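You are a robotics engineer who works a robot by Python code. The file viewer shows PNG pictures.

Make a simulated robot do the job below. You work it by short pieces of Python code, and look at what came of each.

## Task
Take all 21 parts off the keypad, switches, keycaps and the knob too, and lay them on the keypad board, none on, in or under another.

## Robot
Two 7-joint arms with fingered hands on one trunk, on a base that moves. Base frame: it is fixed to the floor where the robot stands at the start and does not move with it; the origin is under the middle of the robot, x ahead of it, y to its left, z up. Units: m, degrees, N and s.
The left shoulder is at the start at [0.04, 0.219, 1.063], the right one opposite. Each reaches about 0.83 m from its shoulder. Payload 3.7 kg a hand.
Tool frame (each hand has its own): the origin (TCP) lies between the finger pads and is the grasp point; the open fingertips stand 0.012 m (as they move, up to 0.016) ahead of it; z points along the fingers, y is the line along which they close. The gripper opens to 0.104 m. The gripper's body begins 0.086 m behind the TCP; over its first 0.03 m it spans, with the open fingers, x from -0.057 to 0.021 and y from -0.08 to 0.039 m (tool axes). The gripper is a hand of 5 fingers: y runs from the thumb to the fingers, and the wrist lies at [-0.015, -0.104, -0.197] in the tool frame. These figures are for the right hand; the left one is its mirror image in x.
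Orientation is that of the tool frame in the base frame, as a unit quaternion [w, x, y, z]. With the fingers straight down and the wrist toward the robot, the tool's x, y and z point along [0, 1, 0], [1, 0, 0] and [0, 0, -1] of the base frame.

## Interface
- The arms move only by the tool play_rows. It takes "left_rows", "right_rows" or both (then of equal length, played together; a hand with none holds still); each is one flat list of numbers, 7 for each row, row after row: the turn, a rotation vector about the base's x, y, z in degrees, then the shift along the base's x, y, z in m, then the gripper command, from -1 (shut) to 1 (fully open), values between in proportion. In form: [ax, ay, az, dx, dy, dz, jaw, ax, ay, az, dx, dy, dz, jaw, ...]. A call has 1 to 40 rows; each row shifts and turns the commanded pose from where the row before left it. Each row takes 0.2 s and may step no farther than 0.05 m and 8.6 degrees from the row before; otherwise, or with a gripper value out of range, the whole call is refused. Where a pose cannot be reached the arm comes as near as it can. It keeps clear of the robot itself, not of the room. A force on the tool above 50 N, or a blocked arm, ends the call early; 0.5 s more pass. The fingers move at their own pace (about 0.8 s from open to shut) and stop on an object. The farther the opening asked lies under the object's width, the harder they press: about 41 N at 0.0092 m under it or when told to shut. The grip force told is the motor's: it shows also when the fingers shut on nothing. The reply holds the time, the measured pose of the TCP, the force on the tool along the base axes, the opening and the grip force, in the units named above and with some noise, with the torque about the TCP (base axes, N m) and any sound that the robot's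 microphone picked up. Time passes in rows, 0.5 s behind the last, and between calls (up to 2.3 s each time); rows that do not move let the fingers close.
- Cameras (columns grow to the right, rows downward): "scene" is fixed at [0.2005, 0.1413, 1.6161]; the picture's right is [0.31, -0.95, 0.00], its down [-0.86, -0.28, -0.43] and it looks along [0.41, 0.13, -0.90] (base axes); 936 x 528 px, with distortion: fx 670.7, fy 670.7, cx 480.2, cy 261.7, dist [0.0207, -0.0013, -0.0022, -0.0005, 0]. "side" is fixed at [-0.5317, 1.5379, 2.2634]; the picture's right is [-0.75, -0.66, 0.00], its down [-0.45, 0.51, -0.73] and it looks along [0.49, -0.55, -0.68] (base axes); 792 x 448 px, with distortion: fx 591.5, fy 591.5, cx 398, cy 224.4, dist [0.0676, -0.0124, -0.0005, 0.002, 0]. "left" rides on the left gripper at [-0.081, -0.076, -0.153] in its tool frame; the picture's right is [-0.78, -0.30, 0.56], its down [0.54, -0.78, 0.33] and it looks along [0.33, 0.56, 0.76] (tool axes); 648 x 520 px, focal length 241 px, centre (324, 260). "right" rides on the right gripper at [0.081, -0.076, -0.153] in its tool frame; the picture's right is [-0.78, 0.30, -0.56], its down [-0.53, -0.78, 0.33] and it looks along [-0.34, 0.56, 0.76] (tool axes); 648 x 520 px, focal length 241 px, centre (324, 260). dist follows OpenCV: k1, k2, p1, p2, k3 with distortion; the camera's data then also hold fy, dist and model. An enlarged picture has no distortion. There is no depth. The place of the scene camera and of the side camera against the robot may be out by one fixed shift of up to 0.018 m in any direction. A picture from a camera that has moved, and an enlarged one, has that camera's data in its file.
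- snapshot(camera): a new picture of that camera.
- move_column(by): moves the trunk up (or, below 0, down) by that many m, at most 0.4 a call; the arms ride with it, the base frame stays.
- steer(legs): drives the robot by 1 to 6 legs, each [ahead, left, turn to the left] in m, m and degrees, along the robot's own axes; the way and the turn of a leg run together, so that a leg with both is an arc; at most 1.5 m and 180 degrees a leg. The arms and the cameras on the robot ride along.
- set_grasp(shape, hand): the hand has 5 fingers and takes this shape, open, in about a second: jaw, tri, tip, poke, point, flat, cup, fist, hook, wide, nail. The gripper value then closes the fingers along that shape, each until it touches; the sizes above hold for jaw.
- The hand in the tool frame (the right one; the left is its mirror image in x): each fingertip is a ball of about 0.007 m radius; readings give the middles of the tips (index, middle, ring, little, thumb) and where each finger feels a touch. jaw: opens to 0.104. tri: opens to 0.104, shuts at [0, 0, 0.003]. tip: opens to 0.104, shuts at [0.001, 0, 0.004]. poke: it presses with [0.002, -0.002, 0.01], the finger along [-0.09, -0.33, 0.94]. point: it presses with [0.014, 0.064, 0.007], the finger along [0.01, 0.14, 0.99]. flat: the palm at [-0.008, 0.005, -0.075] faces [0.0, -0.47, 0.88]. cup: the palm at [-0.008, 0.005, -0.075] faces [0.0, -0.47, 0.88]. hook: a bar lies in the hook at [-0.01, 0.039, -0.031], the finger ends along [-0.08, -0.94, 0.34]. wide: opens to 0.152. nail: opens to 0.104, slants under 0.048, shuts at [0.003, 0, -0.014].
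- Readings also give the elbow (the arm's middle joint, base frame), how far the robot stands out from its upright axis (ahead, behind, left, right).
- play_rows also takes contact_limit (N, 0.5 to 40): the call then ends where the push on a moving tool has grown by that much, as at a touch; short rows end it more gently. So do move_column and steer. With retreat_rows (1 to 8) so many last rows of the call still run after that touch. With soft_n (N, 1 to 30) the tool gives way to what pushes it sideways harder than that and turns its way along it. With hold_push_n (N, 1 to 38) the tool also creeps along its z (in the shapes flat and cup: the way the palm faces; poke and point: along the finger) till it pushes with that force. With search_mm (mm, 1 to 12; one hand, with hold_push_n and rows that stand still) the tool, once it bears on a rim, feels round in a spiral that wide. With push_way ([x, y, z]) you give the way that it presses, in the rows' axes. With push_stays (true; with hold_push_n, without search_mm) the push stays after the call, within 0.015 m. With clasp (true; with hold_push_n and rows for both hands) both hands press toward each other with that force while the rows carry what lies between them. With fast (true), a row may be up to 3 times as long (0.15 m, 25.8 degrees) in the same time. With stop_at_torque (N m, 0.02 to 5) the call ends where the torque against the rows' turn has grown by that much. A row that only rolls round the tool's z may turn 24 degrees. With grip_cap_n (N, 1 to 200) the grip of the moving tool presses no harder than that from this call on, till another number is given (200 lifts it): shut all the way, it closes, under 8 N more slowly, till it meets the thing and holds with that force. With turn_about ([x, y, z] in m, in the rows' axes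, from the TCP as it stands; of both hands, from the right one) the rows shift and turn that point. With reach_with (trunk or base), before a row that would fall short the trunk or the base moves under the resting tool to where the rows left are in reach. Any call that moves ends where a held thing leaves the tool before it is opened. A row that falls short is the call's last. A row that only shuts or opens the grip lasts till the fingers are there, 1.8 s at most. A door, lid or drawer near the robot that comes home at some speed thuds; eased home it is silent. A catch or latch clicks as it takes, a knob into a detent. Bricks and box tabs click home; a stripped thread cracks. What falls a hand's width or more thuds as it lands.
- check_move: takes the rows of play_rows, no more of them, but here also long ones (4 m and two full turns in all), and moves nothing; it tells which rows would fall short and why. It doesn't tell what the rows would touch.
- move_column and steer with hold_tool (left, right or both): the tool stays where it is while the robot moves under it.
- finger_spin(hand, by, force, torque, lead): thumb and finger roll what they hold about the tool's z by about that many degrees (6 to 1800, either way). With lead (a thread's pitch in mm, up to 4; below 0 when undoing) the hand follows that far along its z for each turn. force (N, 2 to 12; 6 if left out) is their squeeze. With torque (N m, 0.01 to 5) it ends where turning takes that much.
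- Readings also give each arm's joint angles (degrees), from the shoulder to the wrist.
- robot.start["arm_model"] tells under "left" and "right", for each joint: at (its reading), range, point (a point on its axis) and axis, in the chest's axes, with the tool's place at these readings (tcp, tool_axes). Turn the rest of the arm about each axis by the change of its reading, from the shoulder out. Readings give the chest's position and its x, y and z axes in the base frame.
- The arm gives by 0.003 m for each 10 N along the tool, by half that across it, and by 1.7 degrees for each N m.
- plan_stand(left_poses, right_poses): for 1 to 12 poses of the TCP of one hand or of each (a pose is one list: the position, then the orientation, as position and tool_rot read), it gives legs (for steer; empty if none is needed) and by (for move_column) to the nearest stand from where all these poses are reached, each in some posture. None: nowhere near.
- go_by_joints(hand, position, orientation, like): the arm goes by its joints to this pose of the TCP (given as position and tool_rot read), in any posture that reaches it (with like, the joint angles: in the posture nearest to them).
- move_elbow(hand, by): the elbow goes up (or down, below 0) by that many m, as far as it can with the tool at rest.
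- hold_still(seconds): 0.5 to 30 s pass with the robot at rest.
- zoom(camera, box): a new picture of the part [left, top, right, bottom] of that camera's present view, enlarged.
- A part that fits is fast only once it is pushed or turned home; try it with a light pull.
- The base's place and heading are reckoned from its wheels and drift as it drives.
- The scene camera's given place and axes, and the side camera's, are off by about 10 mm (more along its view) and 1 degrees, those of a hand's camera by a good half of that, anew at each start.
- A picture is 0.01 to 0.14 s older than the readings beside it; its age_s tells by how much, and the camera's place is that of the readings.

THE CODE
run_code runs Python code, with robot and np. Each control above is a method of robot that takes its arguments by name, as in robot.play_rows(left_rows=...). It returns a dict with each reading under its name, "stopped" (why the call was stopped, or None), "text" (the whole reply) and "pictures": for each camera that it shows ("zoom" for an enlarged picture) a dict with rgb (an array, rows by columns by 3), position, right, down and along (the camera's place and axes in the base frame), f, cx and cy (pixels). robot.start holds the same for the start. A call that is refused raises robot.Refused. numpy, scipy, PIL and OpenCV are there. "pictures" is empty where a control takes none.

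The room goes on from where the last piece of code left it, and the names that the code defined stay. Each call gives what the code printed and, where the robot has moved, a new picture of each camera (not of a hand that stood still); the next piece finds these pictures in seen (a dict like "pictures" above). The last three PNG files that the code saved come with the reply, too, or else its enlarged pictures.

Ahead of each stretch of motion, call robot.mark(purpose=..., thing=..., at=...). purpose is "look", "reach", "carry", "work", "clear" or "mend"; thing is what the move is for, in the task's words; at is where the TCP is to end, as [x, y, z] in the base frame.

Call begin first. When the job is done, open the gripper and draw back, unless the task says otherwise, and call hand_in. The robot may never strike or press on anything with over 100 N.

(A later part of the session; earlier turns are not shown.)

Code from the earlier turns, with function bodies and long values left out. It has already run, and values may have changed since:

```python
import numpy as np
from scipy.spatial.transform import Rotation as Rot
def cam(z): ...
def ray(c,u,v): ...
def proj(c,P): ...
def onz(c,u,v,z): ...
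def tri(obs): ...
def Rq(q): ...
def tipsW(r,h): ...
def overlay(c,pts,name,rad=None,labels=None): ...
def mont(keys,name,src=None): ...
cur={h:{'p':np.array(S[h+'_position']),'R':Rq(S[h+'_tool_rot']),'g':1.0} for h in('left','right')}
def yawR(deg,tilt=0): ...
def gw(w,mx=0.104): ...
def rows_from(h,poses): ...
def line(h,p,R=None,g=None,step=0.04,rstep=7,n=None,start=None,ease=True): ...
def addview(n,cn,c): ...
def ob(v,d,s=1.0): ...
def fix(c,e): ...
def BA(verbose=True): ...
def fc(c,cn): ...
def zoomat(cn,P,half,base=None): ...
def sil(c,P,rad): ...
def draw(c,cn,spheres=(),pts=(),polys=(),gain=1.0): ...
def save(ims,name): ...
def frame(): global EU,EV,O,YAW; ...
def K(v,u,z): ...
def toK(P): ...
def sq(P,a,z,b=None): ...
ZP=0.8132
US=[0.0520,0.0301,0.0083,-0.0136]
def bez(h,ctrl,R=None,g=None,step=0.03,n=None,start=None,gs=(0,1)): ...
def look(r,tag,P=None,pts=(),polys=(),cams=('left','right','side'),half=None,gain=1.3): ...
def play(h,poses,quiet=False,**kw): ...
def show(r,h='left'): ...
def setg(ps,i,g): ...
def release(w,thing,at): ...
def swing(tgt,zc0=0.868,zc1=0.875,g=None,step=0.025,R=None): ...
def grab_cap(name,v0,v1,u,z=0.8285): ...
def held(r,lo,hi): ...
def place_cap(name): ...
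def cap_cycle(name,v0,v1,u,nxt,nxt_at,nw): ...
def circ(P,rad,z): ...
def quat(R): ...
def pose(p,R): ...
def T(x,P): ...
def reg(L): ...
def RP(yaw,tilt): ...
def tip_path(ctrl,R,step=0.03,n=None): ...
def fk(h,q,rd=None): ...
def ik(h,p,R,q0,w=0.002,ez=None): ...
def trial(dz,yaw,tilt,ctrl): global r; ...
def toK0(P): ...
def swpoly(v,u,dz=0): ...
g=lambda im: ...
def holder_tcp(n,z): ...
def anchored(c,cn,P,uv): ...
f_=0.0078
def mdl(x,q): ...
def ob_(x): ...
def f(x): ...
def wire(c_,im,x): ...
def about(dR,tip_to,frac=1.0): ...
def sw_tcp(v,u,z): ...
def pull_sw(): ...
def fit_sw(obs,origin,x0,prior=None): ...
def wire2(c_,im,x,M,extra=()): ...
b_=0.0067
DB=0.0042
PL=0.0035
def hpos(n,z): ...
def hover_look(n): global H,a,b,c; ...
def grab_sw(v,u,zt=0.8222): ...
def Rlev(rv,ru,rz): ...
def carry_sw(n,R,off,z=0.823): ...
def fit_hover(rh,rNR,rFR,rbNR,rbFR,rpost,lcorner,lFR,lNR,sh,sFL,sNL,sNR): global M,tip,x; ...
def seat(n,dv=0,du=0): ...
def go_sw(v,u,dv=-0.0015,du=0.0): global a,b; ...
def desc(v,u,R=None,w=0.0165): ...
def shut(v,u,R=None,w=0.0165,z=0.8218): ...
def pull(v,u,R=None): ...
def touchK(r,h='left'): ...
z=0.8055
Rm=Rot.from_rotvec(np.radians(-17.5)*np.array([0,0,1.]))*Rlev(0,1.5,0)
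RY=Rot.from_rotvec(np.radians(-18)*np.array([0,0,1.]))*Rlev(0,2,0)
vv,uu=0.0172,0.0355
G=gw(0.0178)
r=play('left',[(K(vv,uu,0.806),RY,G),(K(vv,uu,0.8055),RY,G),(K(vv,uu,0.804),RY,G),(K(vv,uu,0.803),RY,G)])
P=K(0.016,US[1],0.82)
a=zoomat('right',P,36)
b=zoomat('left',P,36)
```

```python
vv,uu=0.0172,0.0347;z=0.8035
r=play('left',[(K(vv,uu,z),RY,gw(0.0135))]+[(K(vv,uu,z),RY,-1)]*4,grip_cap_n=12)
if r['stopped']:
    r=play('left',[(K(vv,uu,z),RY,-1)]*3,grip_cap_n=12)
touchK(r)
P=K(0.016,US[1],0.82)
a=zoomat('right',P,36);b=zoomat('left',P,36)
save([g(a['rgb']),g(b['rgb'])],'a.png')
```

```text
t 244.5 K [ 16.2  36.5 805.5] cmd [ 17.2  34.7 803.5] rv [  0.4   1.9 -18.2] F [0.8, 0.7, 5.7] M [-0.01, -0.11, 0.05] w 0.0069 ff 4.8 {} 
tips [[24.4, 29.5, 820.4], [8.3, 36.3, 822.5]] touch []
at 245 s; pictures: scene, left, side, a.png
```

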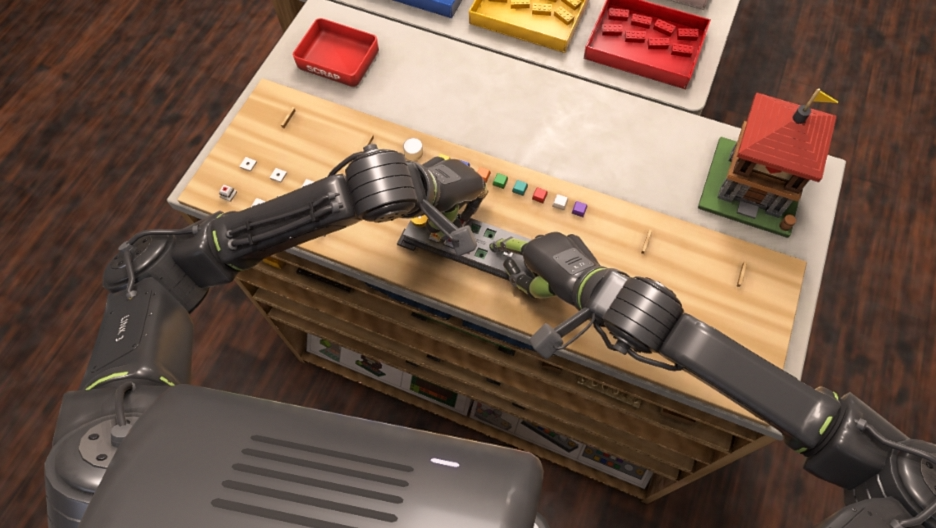

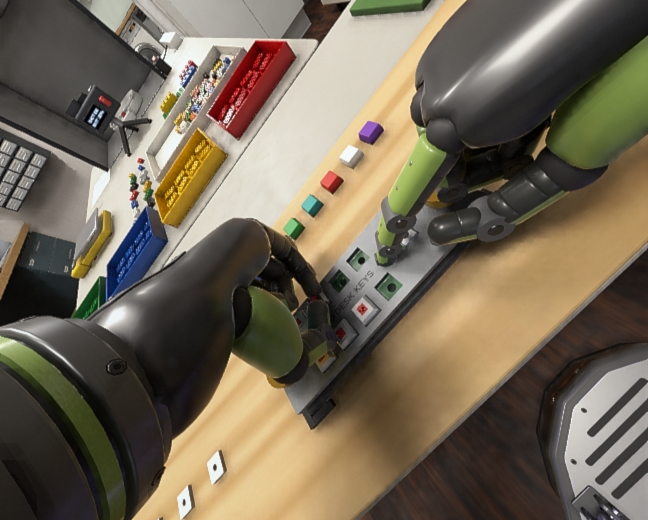

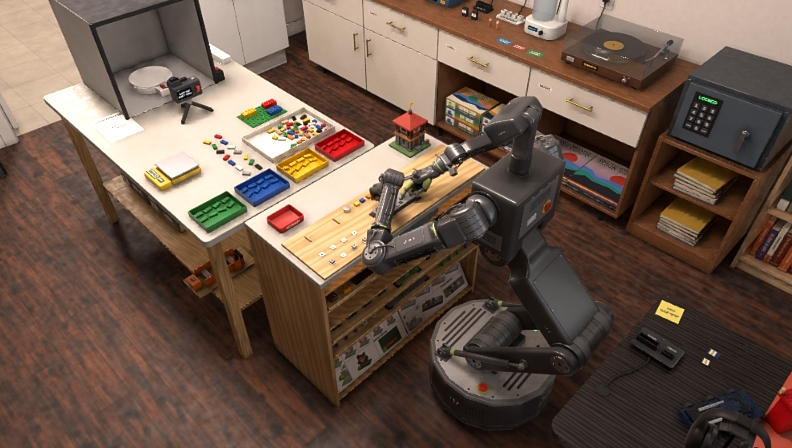

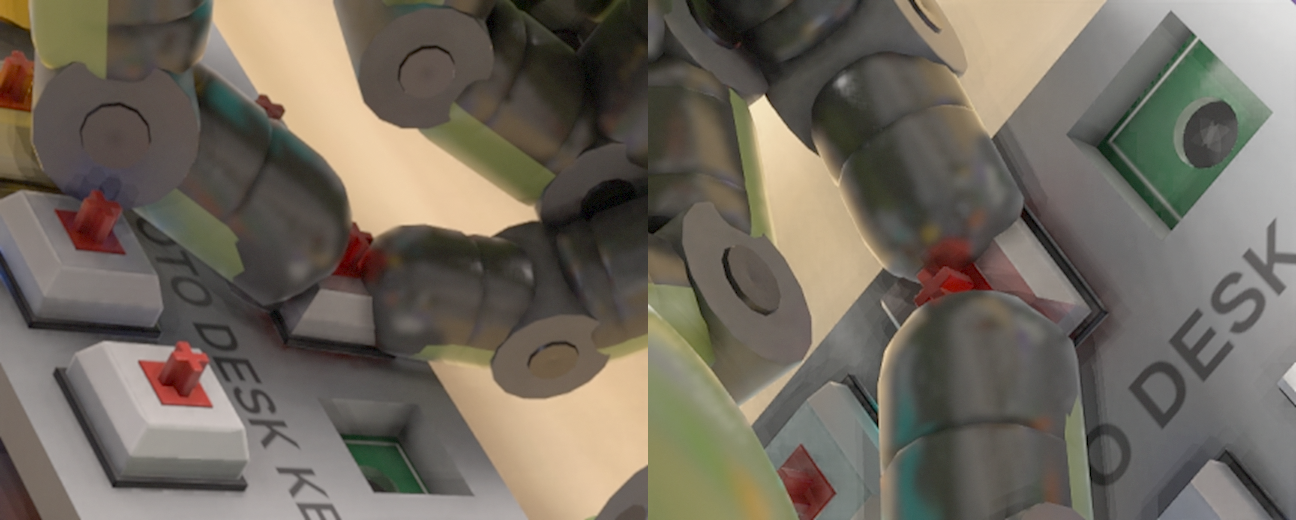

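```python
robot.mark(purpose='work',thing='switch',at=list(K(vv,uu,0.82)))
r=play('left',[(K(vv,uu,z),RY,-1) for z in (0.805,0.8065,0.808)])
touchK(r)
P=K(0.016,US[1],0.82)
a=zoomat('right',P,36);b=zoomat('left',P,36)
save([g(a['rgb']),g(b['rgb'])],'a.png')
```

```text
t 245.7 K [ 17.9  36.5 805.9] cmd [ 17.2  34.7 808. ] rv [  0.4   2.3 -18.2] F [0.5, 0.8, -0.1] M [0.03, -0.05, 0.02] w 0.005 ff 5.2 {'left_touch': [[-0.004, 0.0078, -0.013], None, None, None, [-0.0042, -0.0052, -0.011]]} 
tips [[26.2, 29.5, 820.7], [9.2, 36.0, 822.1]] touch [(0, [24.6, 30.1, 818.6]), (4, [12.1, 34.0, 817.1])]
at 246 s; pictures: scene, side, a.png
```

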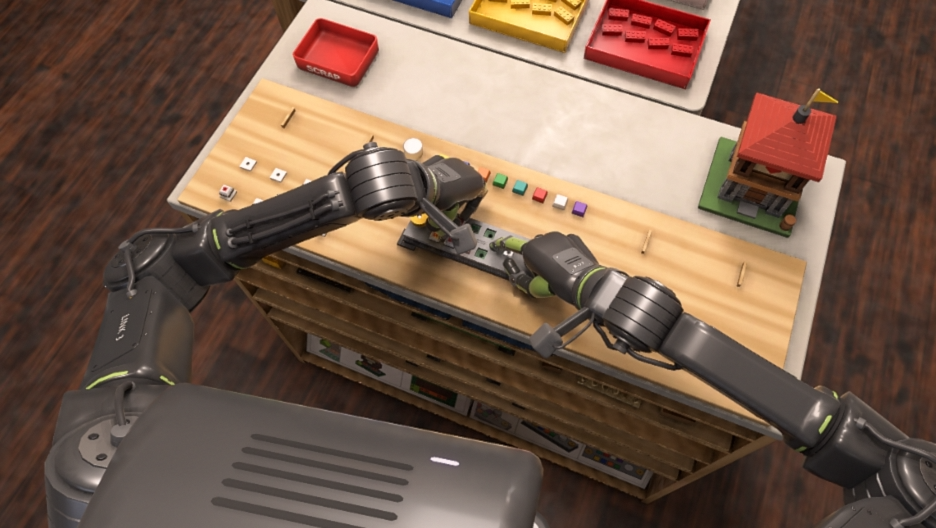

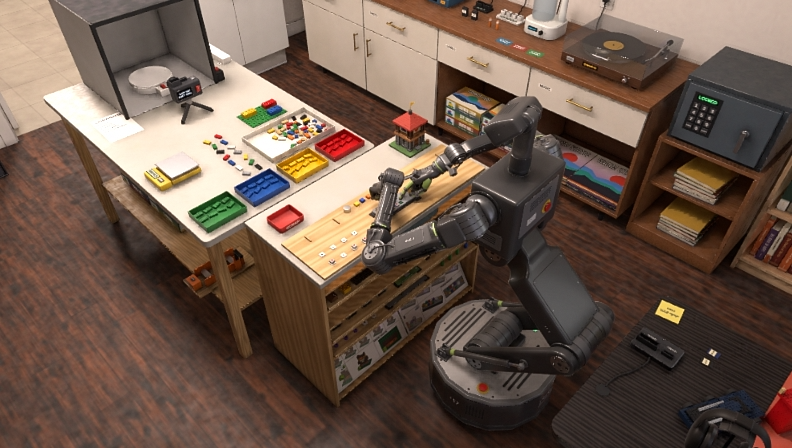

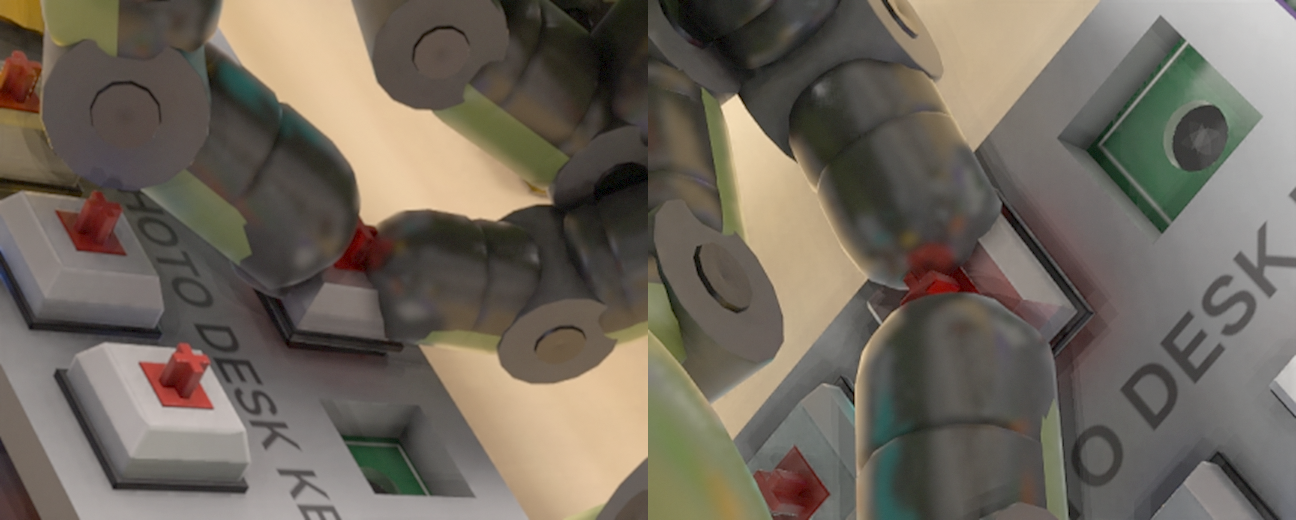

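```python
r=play('left',[(K(vv,uu,z),RY,-1) for z in (0.8092,0.8104,0.8116,0.813)])
touchK(r)
if held(r,0.009,0.018):
    r=play('left',[(K(vv,uu,z),RY,-1) for z in (0.815,0.818,0.822)],contact_limit=6)
    touchK(r)
P=K(0.016,US[1],0.824)
a=zoomat('right',P,36);b=zoomat('left',P,36)
save([g(a['rgb']),g(b['rgb'])],'a.png')
```

```text
t 247.0 K [ 16.4  35.6 813.9] cmd [ 17.2  34.7 813. ] rv [  0.5   2.2 -18.2] F [-0.5, 0.1, -0.2] M [-0.02, -0.01, 0.0] w 0.0008 ff 5.5 {'left_touch': [None, None, None, None, [-0.002, 0.0002, -0.0094]]} 
tips [[21.7, 30.0, 828.8], [11.0, 34.5, 830.7]] touch [(4, [16.3, 33.5, 823.3])]
at 247 s; pictures: scene, left, side, a.png
```

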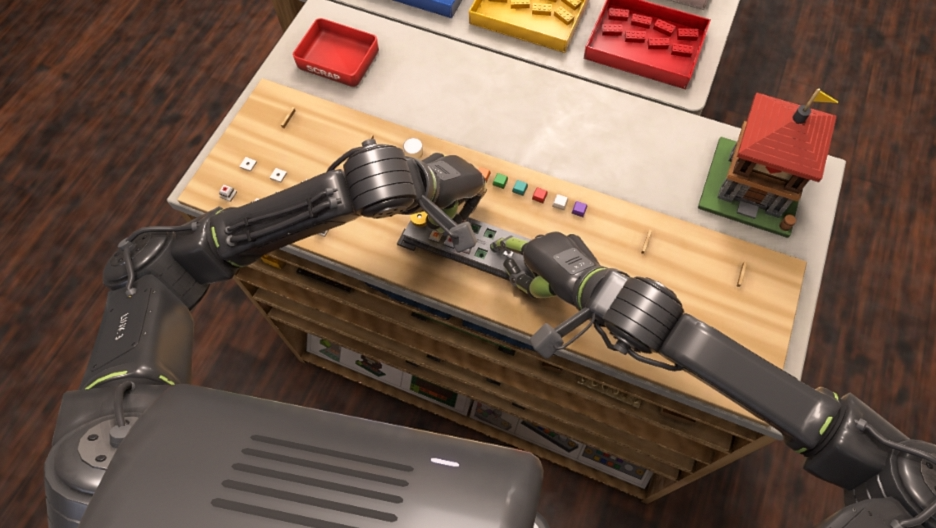

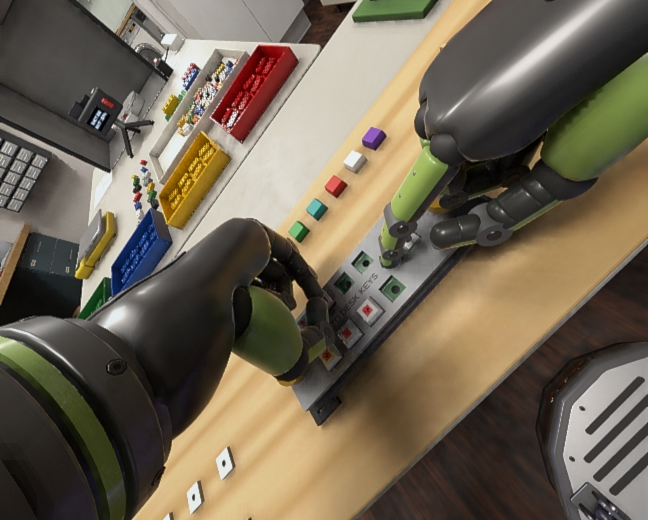

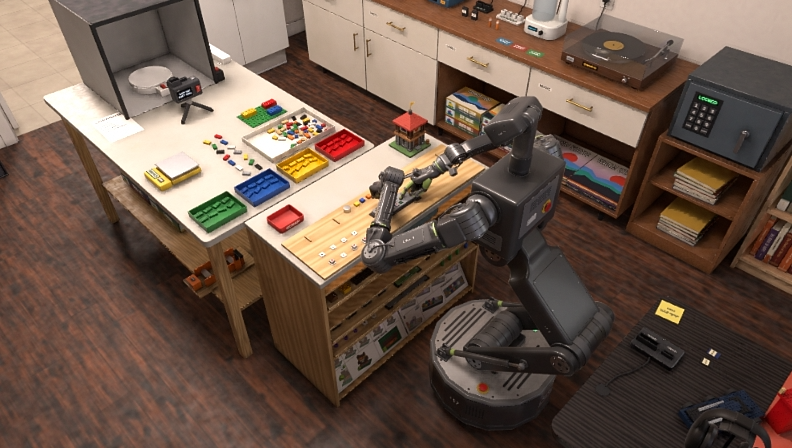

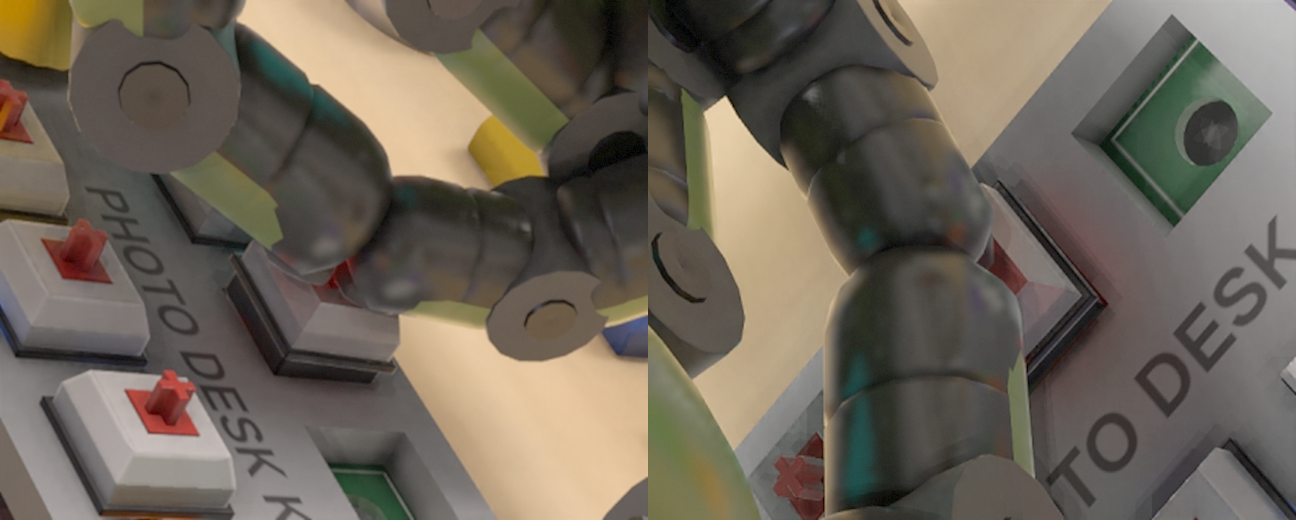

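```python
robot.mark(purpose='mend',thing='switch',at=list(K(vv,uu,0.8055)))
G=gw(0.019);vv,uu=0.0175,0.0345
r=play('left',[(K(vv,uu,0.813),RY,G),(K(vv,uu,0.8125),RY,G)])
P=K(0.016,US[1],0.82)
a0=zoomat('right',P,36)
r=play('left',[(K(vv,uu,z),RY,G) for z in (0.810,0.808,0.8065,0.805)],contact_limit=3)
touchK(r)
a=zoomat('right',P,36);b=zoomat('left',P,36)
save([g(a0['rgb']),g(a['rgb'])],'a.png');save([g(b['rgb'])],'b.png')
```

```text
t 248.5 K [ 17.8  36.4 812.2] cmd [ 17.5  34.5 812.5] rv [  0.5   2.2 -18.2] F [0.5, -0.2, 0.0] M [0.02, 0.04, 0.03] w 0.0197 ff 0.0 {} 
t 250.1 K [ 19.2  34.5 806.9] cmd [ 17.5  34.5 806.9] rv [  0.6   2.3 -18.2] F [0.2, -0.6, 0.0] M [0.0, -0.01, 0.0] w 0.0197 ff 0.1 {} STOP stopped in row 4 (left hand): the force on the tool changed by as much as was asked; the commanded pose now lies on the row's line, as far along as the tool got
tips [[35.0, 26.7, 819.9], [1.2, 38.0, 822.6]] touch []
at 250 s; pictures: scene, left, side, a.png, b.png
```

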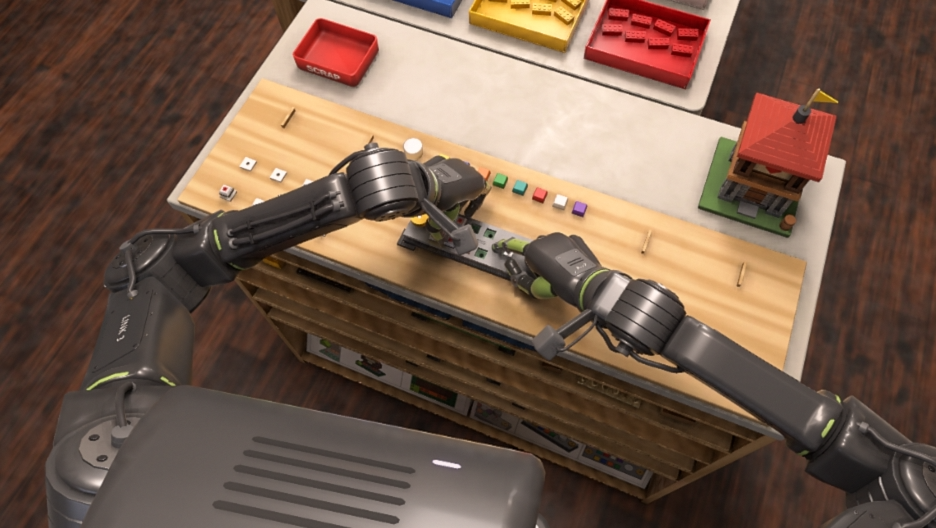

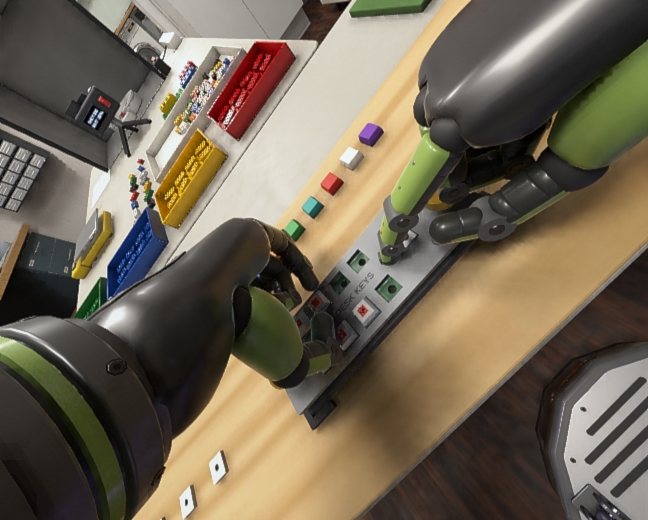

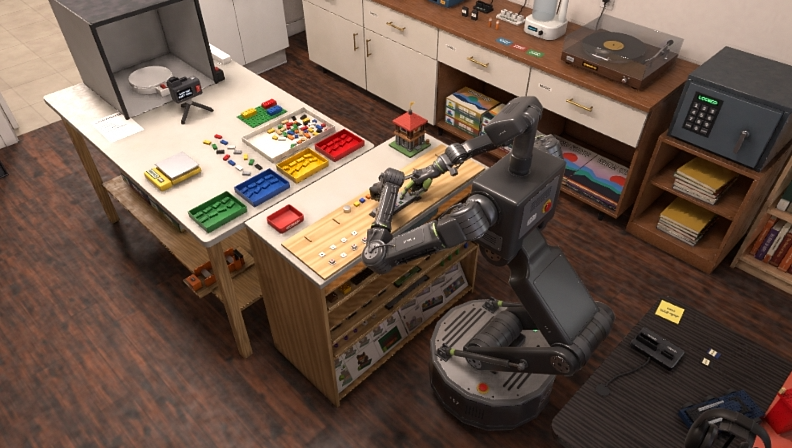

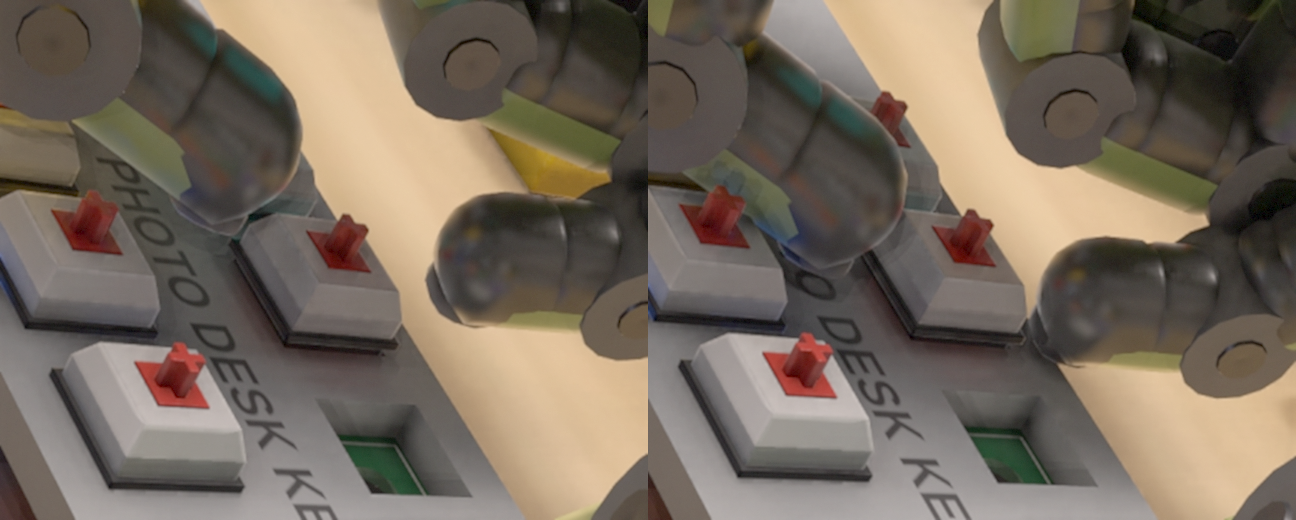

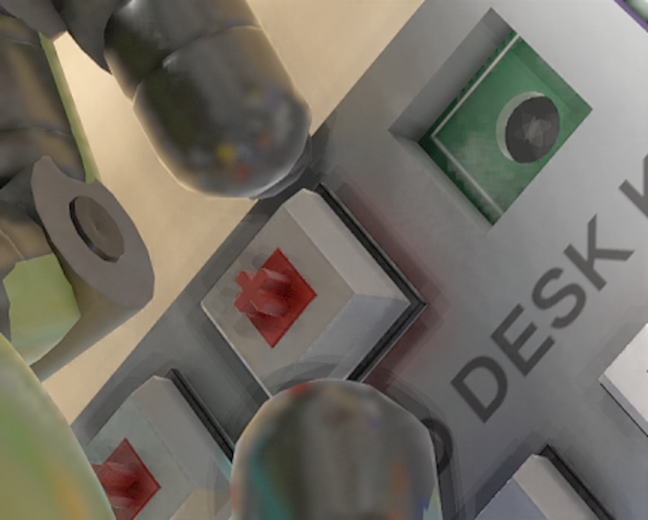

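```python
RN=Rlev(0,2,0);vv,uu=0.0170,0.0342
G=gw(0.012)
ps=[(K(0.0175,0.0345,0.810),RY,gw(0.019)),(K(0.0173,0.0345,0.8135),Rot.from_rotvec([0,0,np.radians(-13)])*RN,gw(0.019)),(K(vv,uu,0.8145),Rot.from_rotvec([0,0,np.radians(-6)])*RN,G),(K(vv,uu,0.8135),RN,G),(K(vv,uu,0.8125),RN,G)]
r=play('left',ps);touchK(r)
P=K(0.016,US[1],0.822)
a=zoomat('right',P,36);b=zoomat('left',P,36)
save([g(a['rgb']),g(b['rgb'])],'a.png')
```

```text
t 251.6 K [ 17.   36.7 812.6] cmd [ 17.   34.2 812.5] rv [-0.   2.2 -0.2] F [-0.6, 0.0, -0.4] M [-0.01, -0.02, 0.02] w 0.0123 ff 0.1 {} 
tips [[29.1, 33.8, 827.0], [5.3, 33.8, 829.0]] touch []
at 252 s; pictures: scene, left, side, a.png
```

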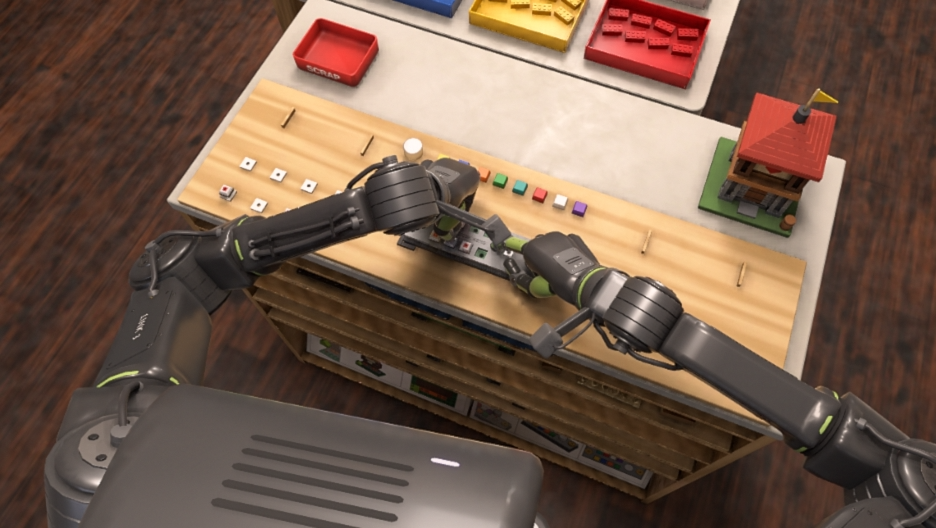

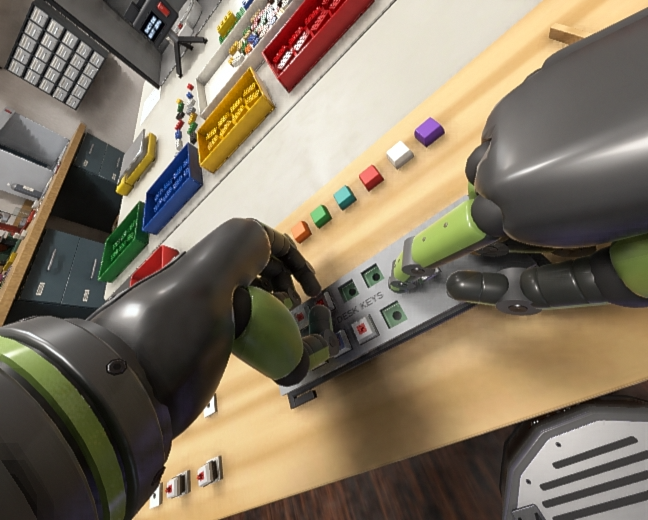

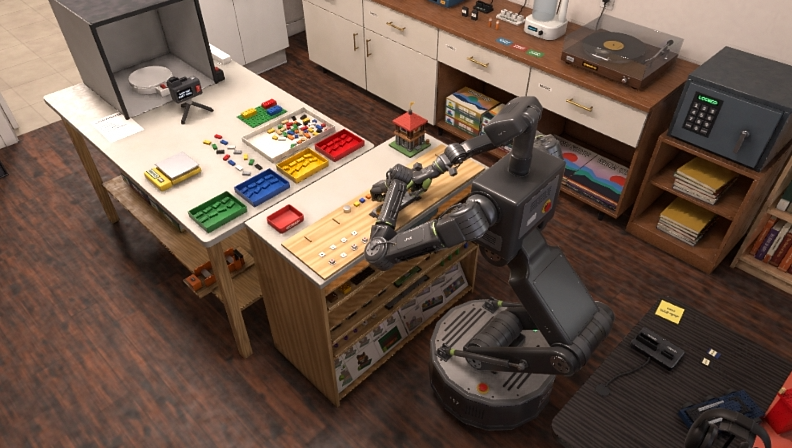

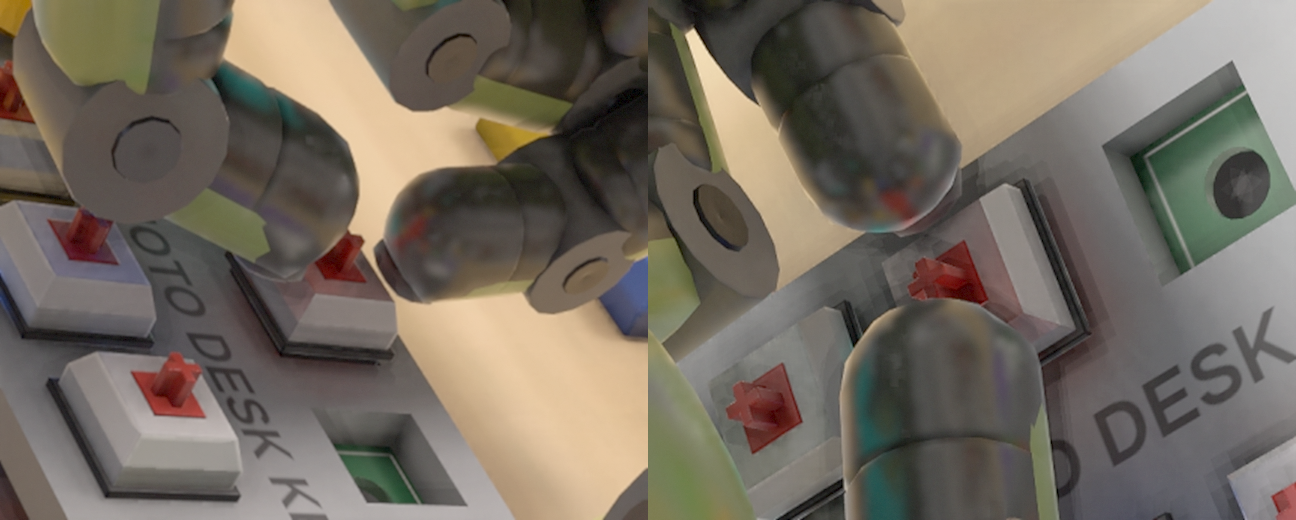

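```python
uu=0.0335;z=0.812
r=play('left',[(K(vv,uu,z),RN,-1)]*4,grip_cap_n=7)
if r['stopped']:
    r=play('left',[(K(vv,uu,z),RN,-1)]*3,grip_cap_n=7)
touchK(r)
P=K(0.016,US[1],0.822)
a0=zoomat('right',P,36)
robot.mark(purpose='work',thing='switch',at=list(K(vv,uu,0.826)))
r=play('left',[(K(vv,uu,z),RN,-1) for z in (0.8135,0.815,0.8165,0.818)]);touchK(r)
a=zoomat('right',P,36);b=zoomat('left',P,36)
save([g(a0['rgb']),g(a['rgb'])],'a.png');save([g(b['rgb'])],'b.png')
```

```text
t 253.3 K [ 17.8  35.1 812.1] cmd [ 17.   33.5 812. ] rv [ 0.2  2.2 -0.2] F [-0.7, 0.3, 0.3] M [-0.03, 0.02, 0.01] w 0.0 ff 5.5 {} 
tips [[21.2, 29.9, 828.6], [11.2, 32.1, 828.3]] touch []
t 254.6 K [ 17.2  34.9 819.2] cmd [ 17.   33.5 818. ] rv [ 0.1  2.3 -0.1] F [0.3, 0.4, 0.4] M [-0.03, 0.03, 0.03] w 0.0 ff 4.3 {} 
tips [[20.4, 29.8, 833.5], [12.6, 32.2, 835.5]] touch []
at 255 s; pictures: scene, left, side, a.png, b.png
```

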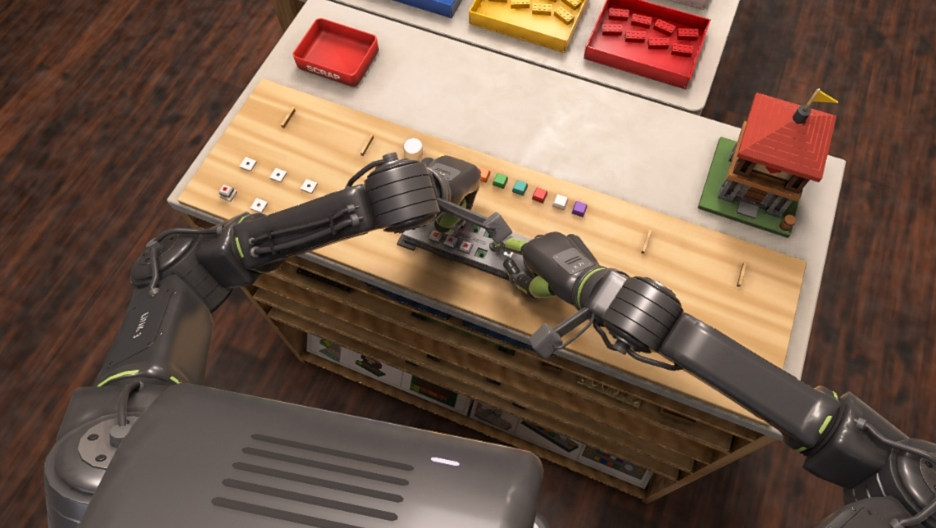

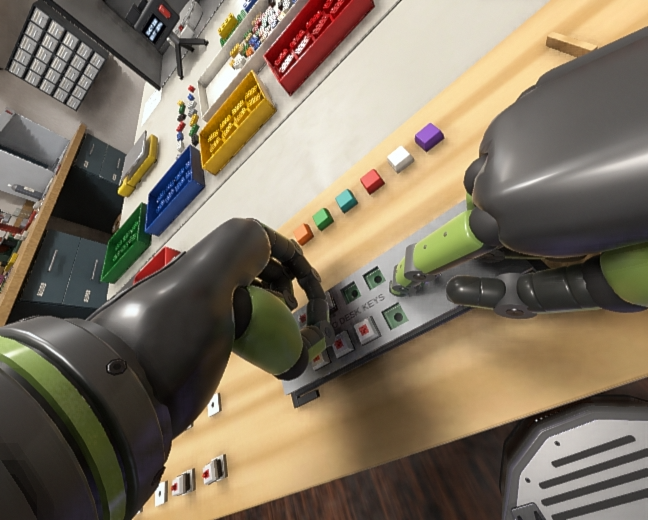

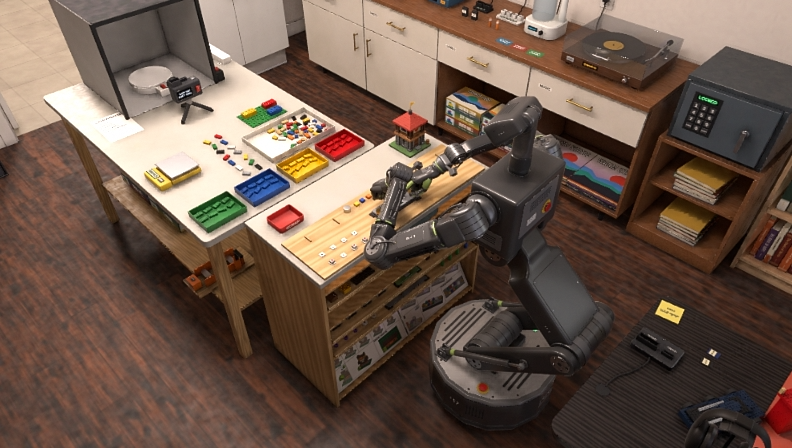

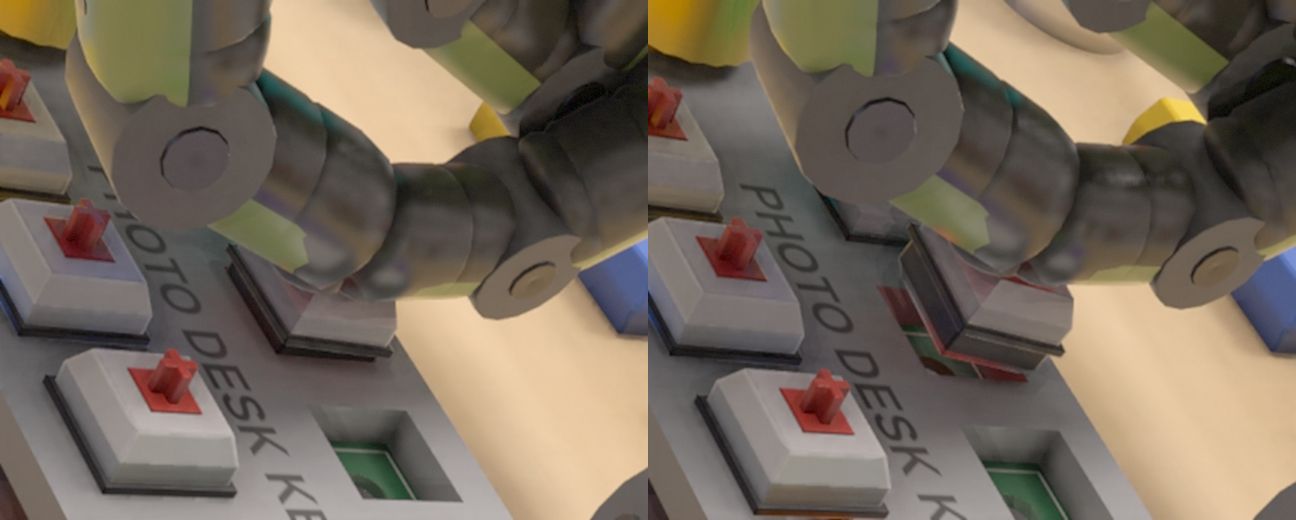

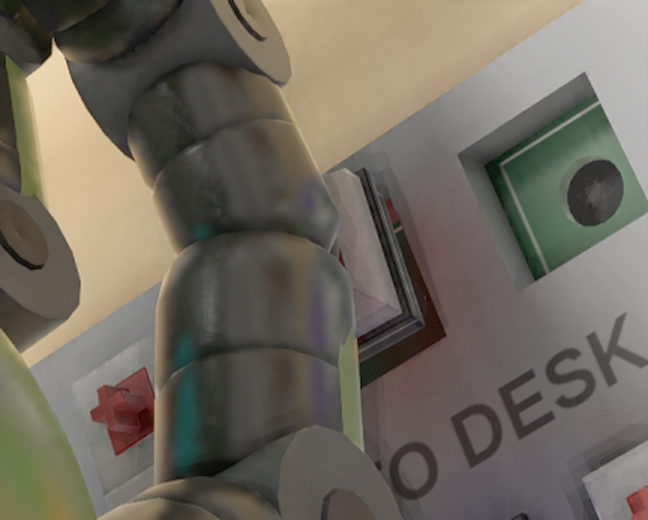

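```python
r=play('left',[(K(vv,uu,z),RN,-1) for z in (0.820,0.823,0.827,0.831)]);touchK(r)
P=K(0.016,US[1],0.832)
a=zoomat('right',P,30);b=zoomat('left',P,36)
save([g(a['rgb']),g(b['rgb'])],'a.png')
print(f_,b_,DB,PL)
```

```text
t 255.6 K [ 17.7  35.3 819.8] cmd [ 17.7  35.3 819.8] rv [-0.   2.2 -0.2] F [0.0, -0.6, -0.2] M [0.0, 0.01, 0.02] w 0.0 ff 6.3 {} STOP stopped in row 3 (left hand): the held thing left the tool; the commanded pose is now the measured one
tips [[20.0, 30.6, 834.6], [13.9, 33.6, 836.1]] touch []
0.0078 0.0067 0.0042 0.0035
at 256 s; pictures: scene, side, a.png
```

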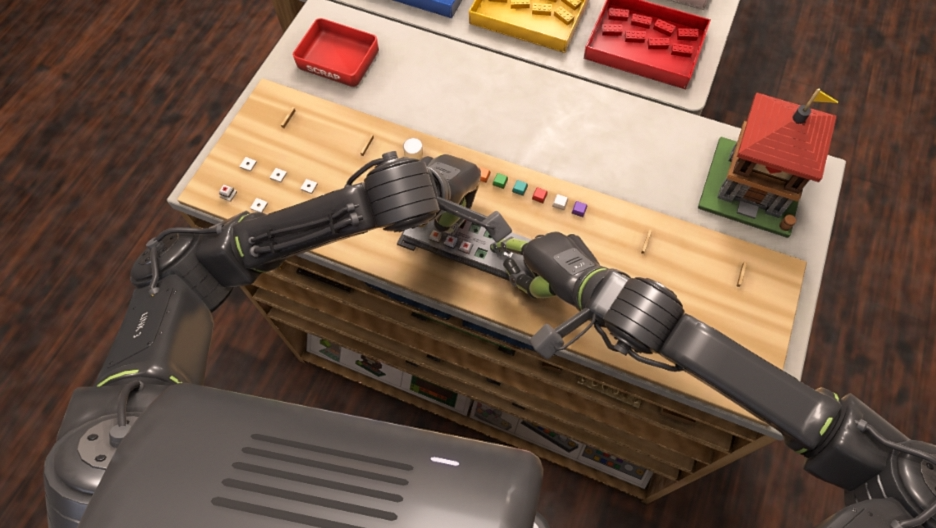

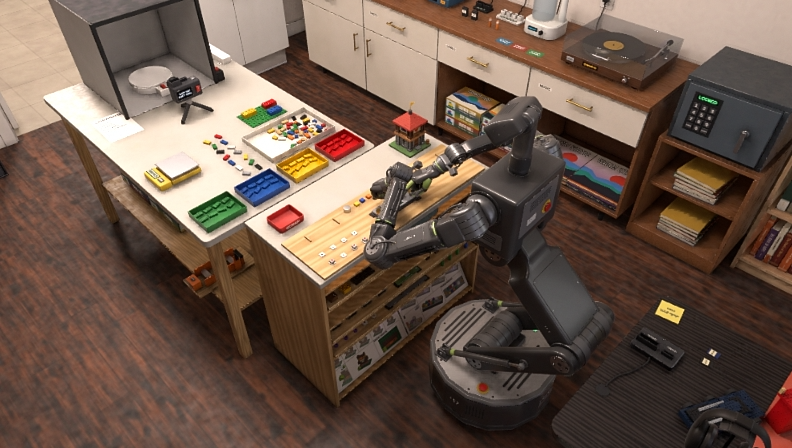

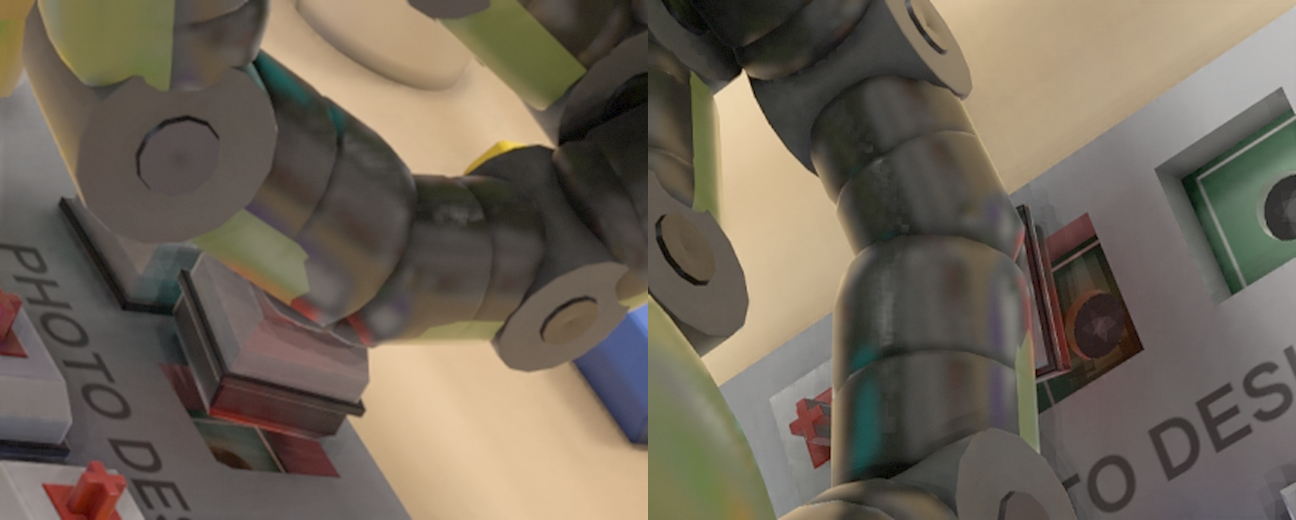

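```python
P=K(0.016,US[1]+0.004,0.822)
a=zoomat('right',P,24);b=zoomat('left',P,28);c=zoomat('side',P,14);d=zoomat('scene',P,24)
save([g(a['rgb']),g(b['rgb'])],'a.png');save([g(c['rgb']),g(d['rgb'])],'b.png')
```

```text
at 256 s; pictures: a.png, b.png
```

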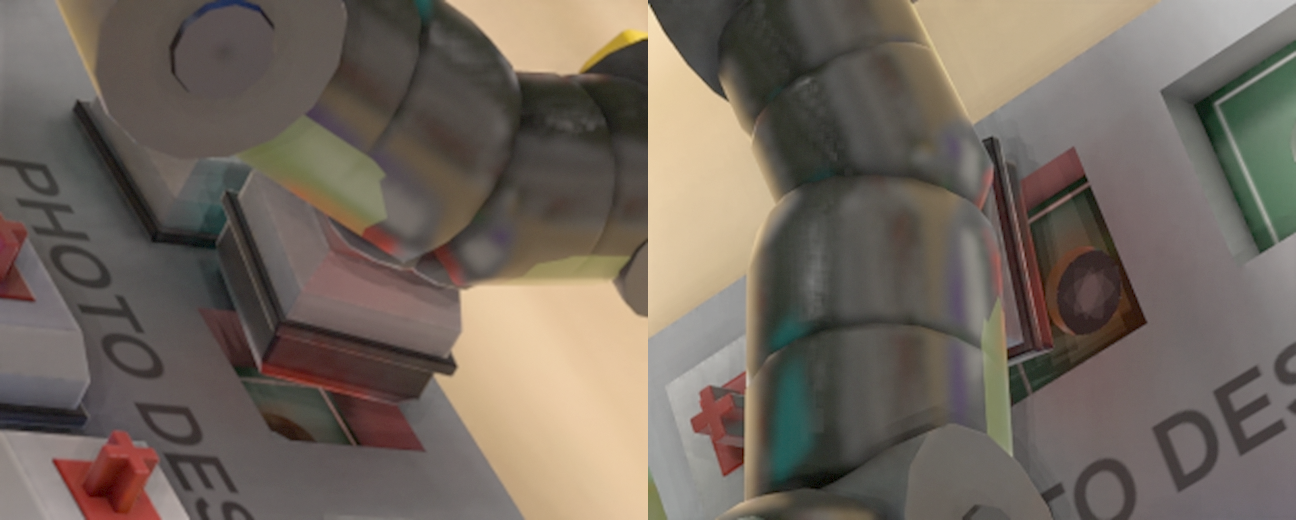

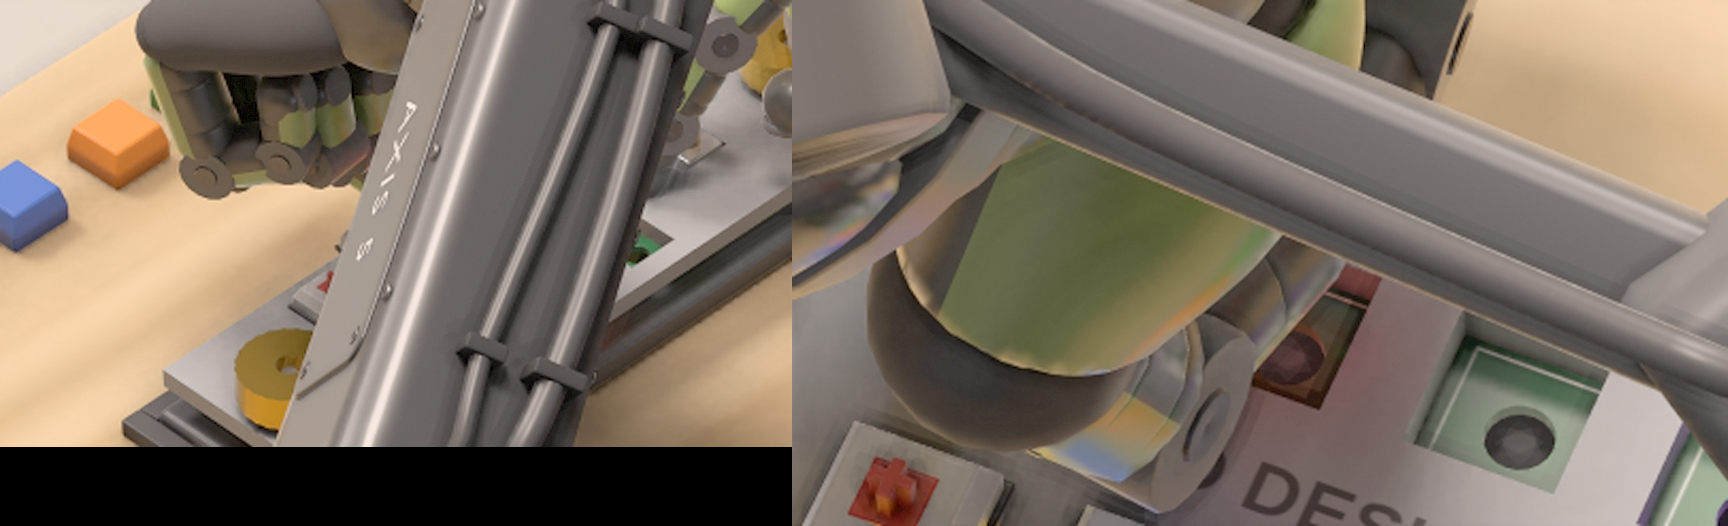

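```python
Hc=K(0.016,US[1],ZP)
cr=anchored(a,'right',Hc+EV*0.007-EU*0.007,(425,450));cl=anchored(b,'left',Hc-EV*0.007-EU*0.007,(1146-648,325))
obs=[(cr,(-f_,f_,0),(222,197),2),(cr,(-f_,-f_,0),(274,336),2),(cr,(f_,-f_,0),(455,373),2),(cr,(-b_,-b_,-DB),(262,372),3),(cr,(b_,-b_,-DB),(418,400),3),(cr,(-b_,b_,-DB),(217,250),4),
(cl,(f_,-f_,0.0008),(984-648,141),3),(cl,(-f_,-f_,0.0008),(1032-648,352),3)]
x,tip,M=fit_sw(obs,Hc,[0,0,0.009,0,0,0],prior=30)
ex=[sq(Hc,0.014,ZP)]
save([wire2(cr,a['rgb'],x,M,ex),wire2(cl,b['rgb'],x,M,ex)],'a.png')
print('stem top',toK(M(x,np.array([0,0,0.0102])))*1000)
```

```text
centre [2.6794 5.4837 4.784 ] rot [  1.5184  -2.5764 -10.3987] post [ 3.042   5.6552 -2.9056] res [ 0.1 -0.2 -0.2 -0.1  0.1 -0.8 -0.6 -0.  -1.1  0.4  0.   0.7  0.1 -2.5  0.2 -0.3]
stem top [ 18.199   35.3565 828.1701]
at 256 s; pictures: a.png
```

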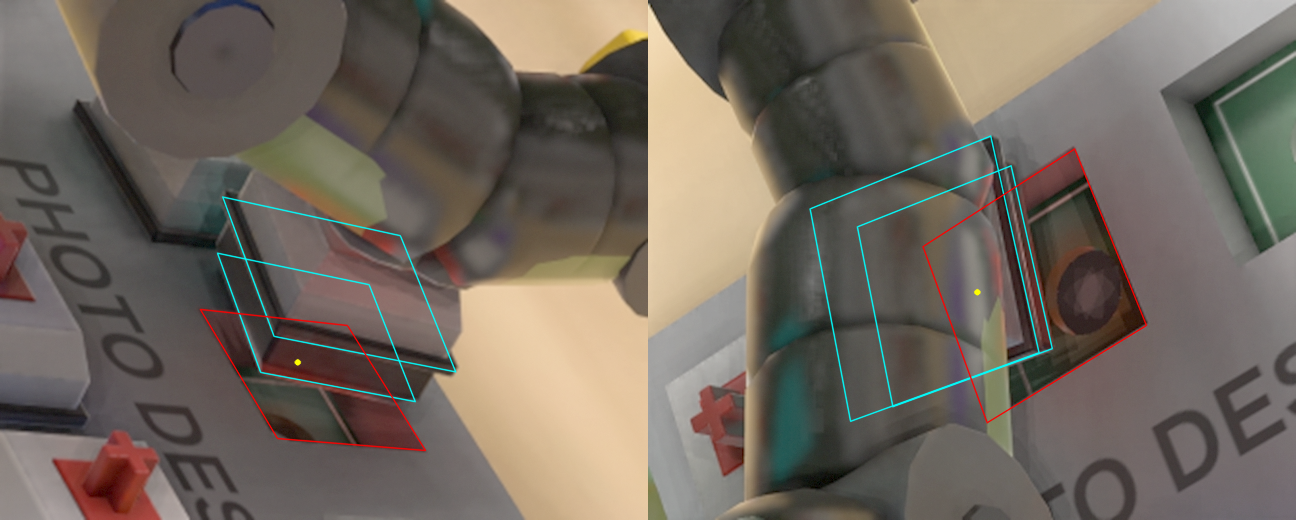

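```python
RY=Rot.from_rotvec([0,0,np.radians(-9)])*Rlev(0,2,0)
vv,uu=0.0195,0.0392
robot.mark(purpose='mend',thing='switch',at=list(K(vv,uu,0.807)))
G=gw(0.021)
p=cur['left']['p']
r=play('left',[(p+[0,0,0.001],RN,G),(p+[0,0,0.001],RN,G),(K(0.0185,0.0375,0.8195),Rot.from_rotvec([0,0,np.radians(-5)])*RN,G),(K(vv,uu,0.8175),RY,G),(K(vv,uu,0.8165),RY,G)]);touchK(r)
P=K(0.018,US[1]+0.005,0.822)
a=zoomat('right',P,36);b=zoomat('left',P,36)
save([g(a['rgb']),g(b['rgb'])],'a.png')
```

```text
t 257.2 K [ 17.4  39.  816.5] cmd [ 19.5  39.2 816.5] rv [ 0.4  2.1 -9.2] F [0.2, 0.2, -0.3] M [-0.02, 0.02, 0.0] w 0.0219 ff 0.0 {} 
tips [[34.8, 33.9, 830.1], [-0.8, 39.6, 832.2]] touch []
at 257 s; pictures: scene, left, side, a.png
```

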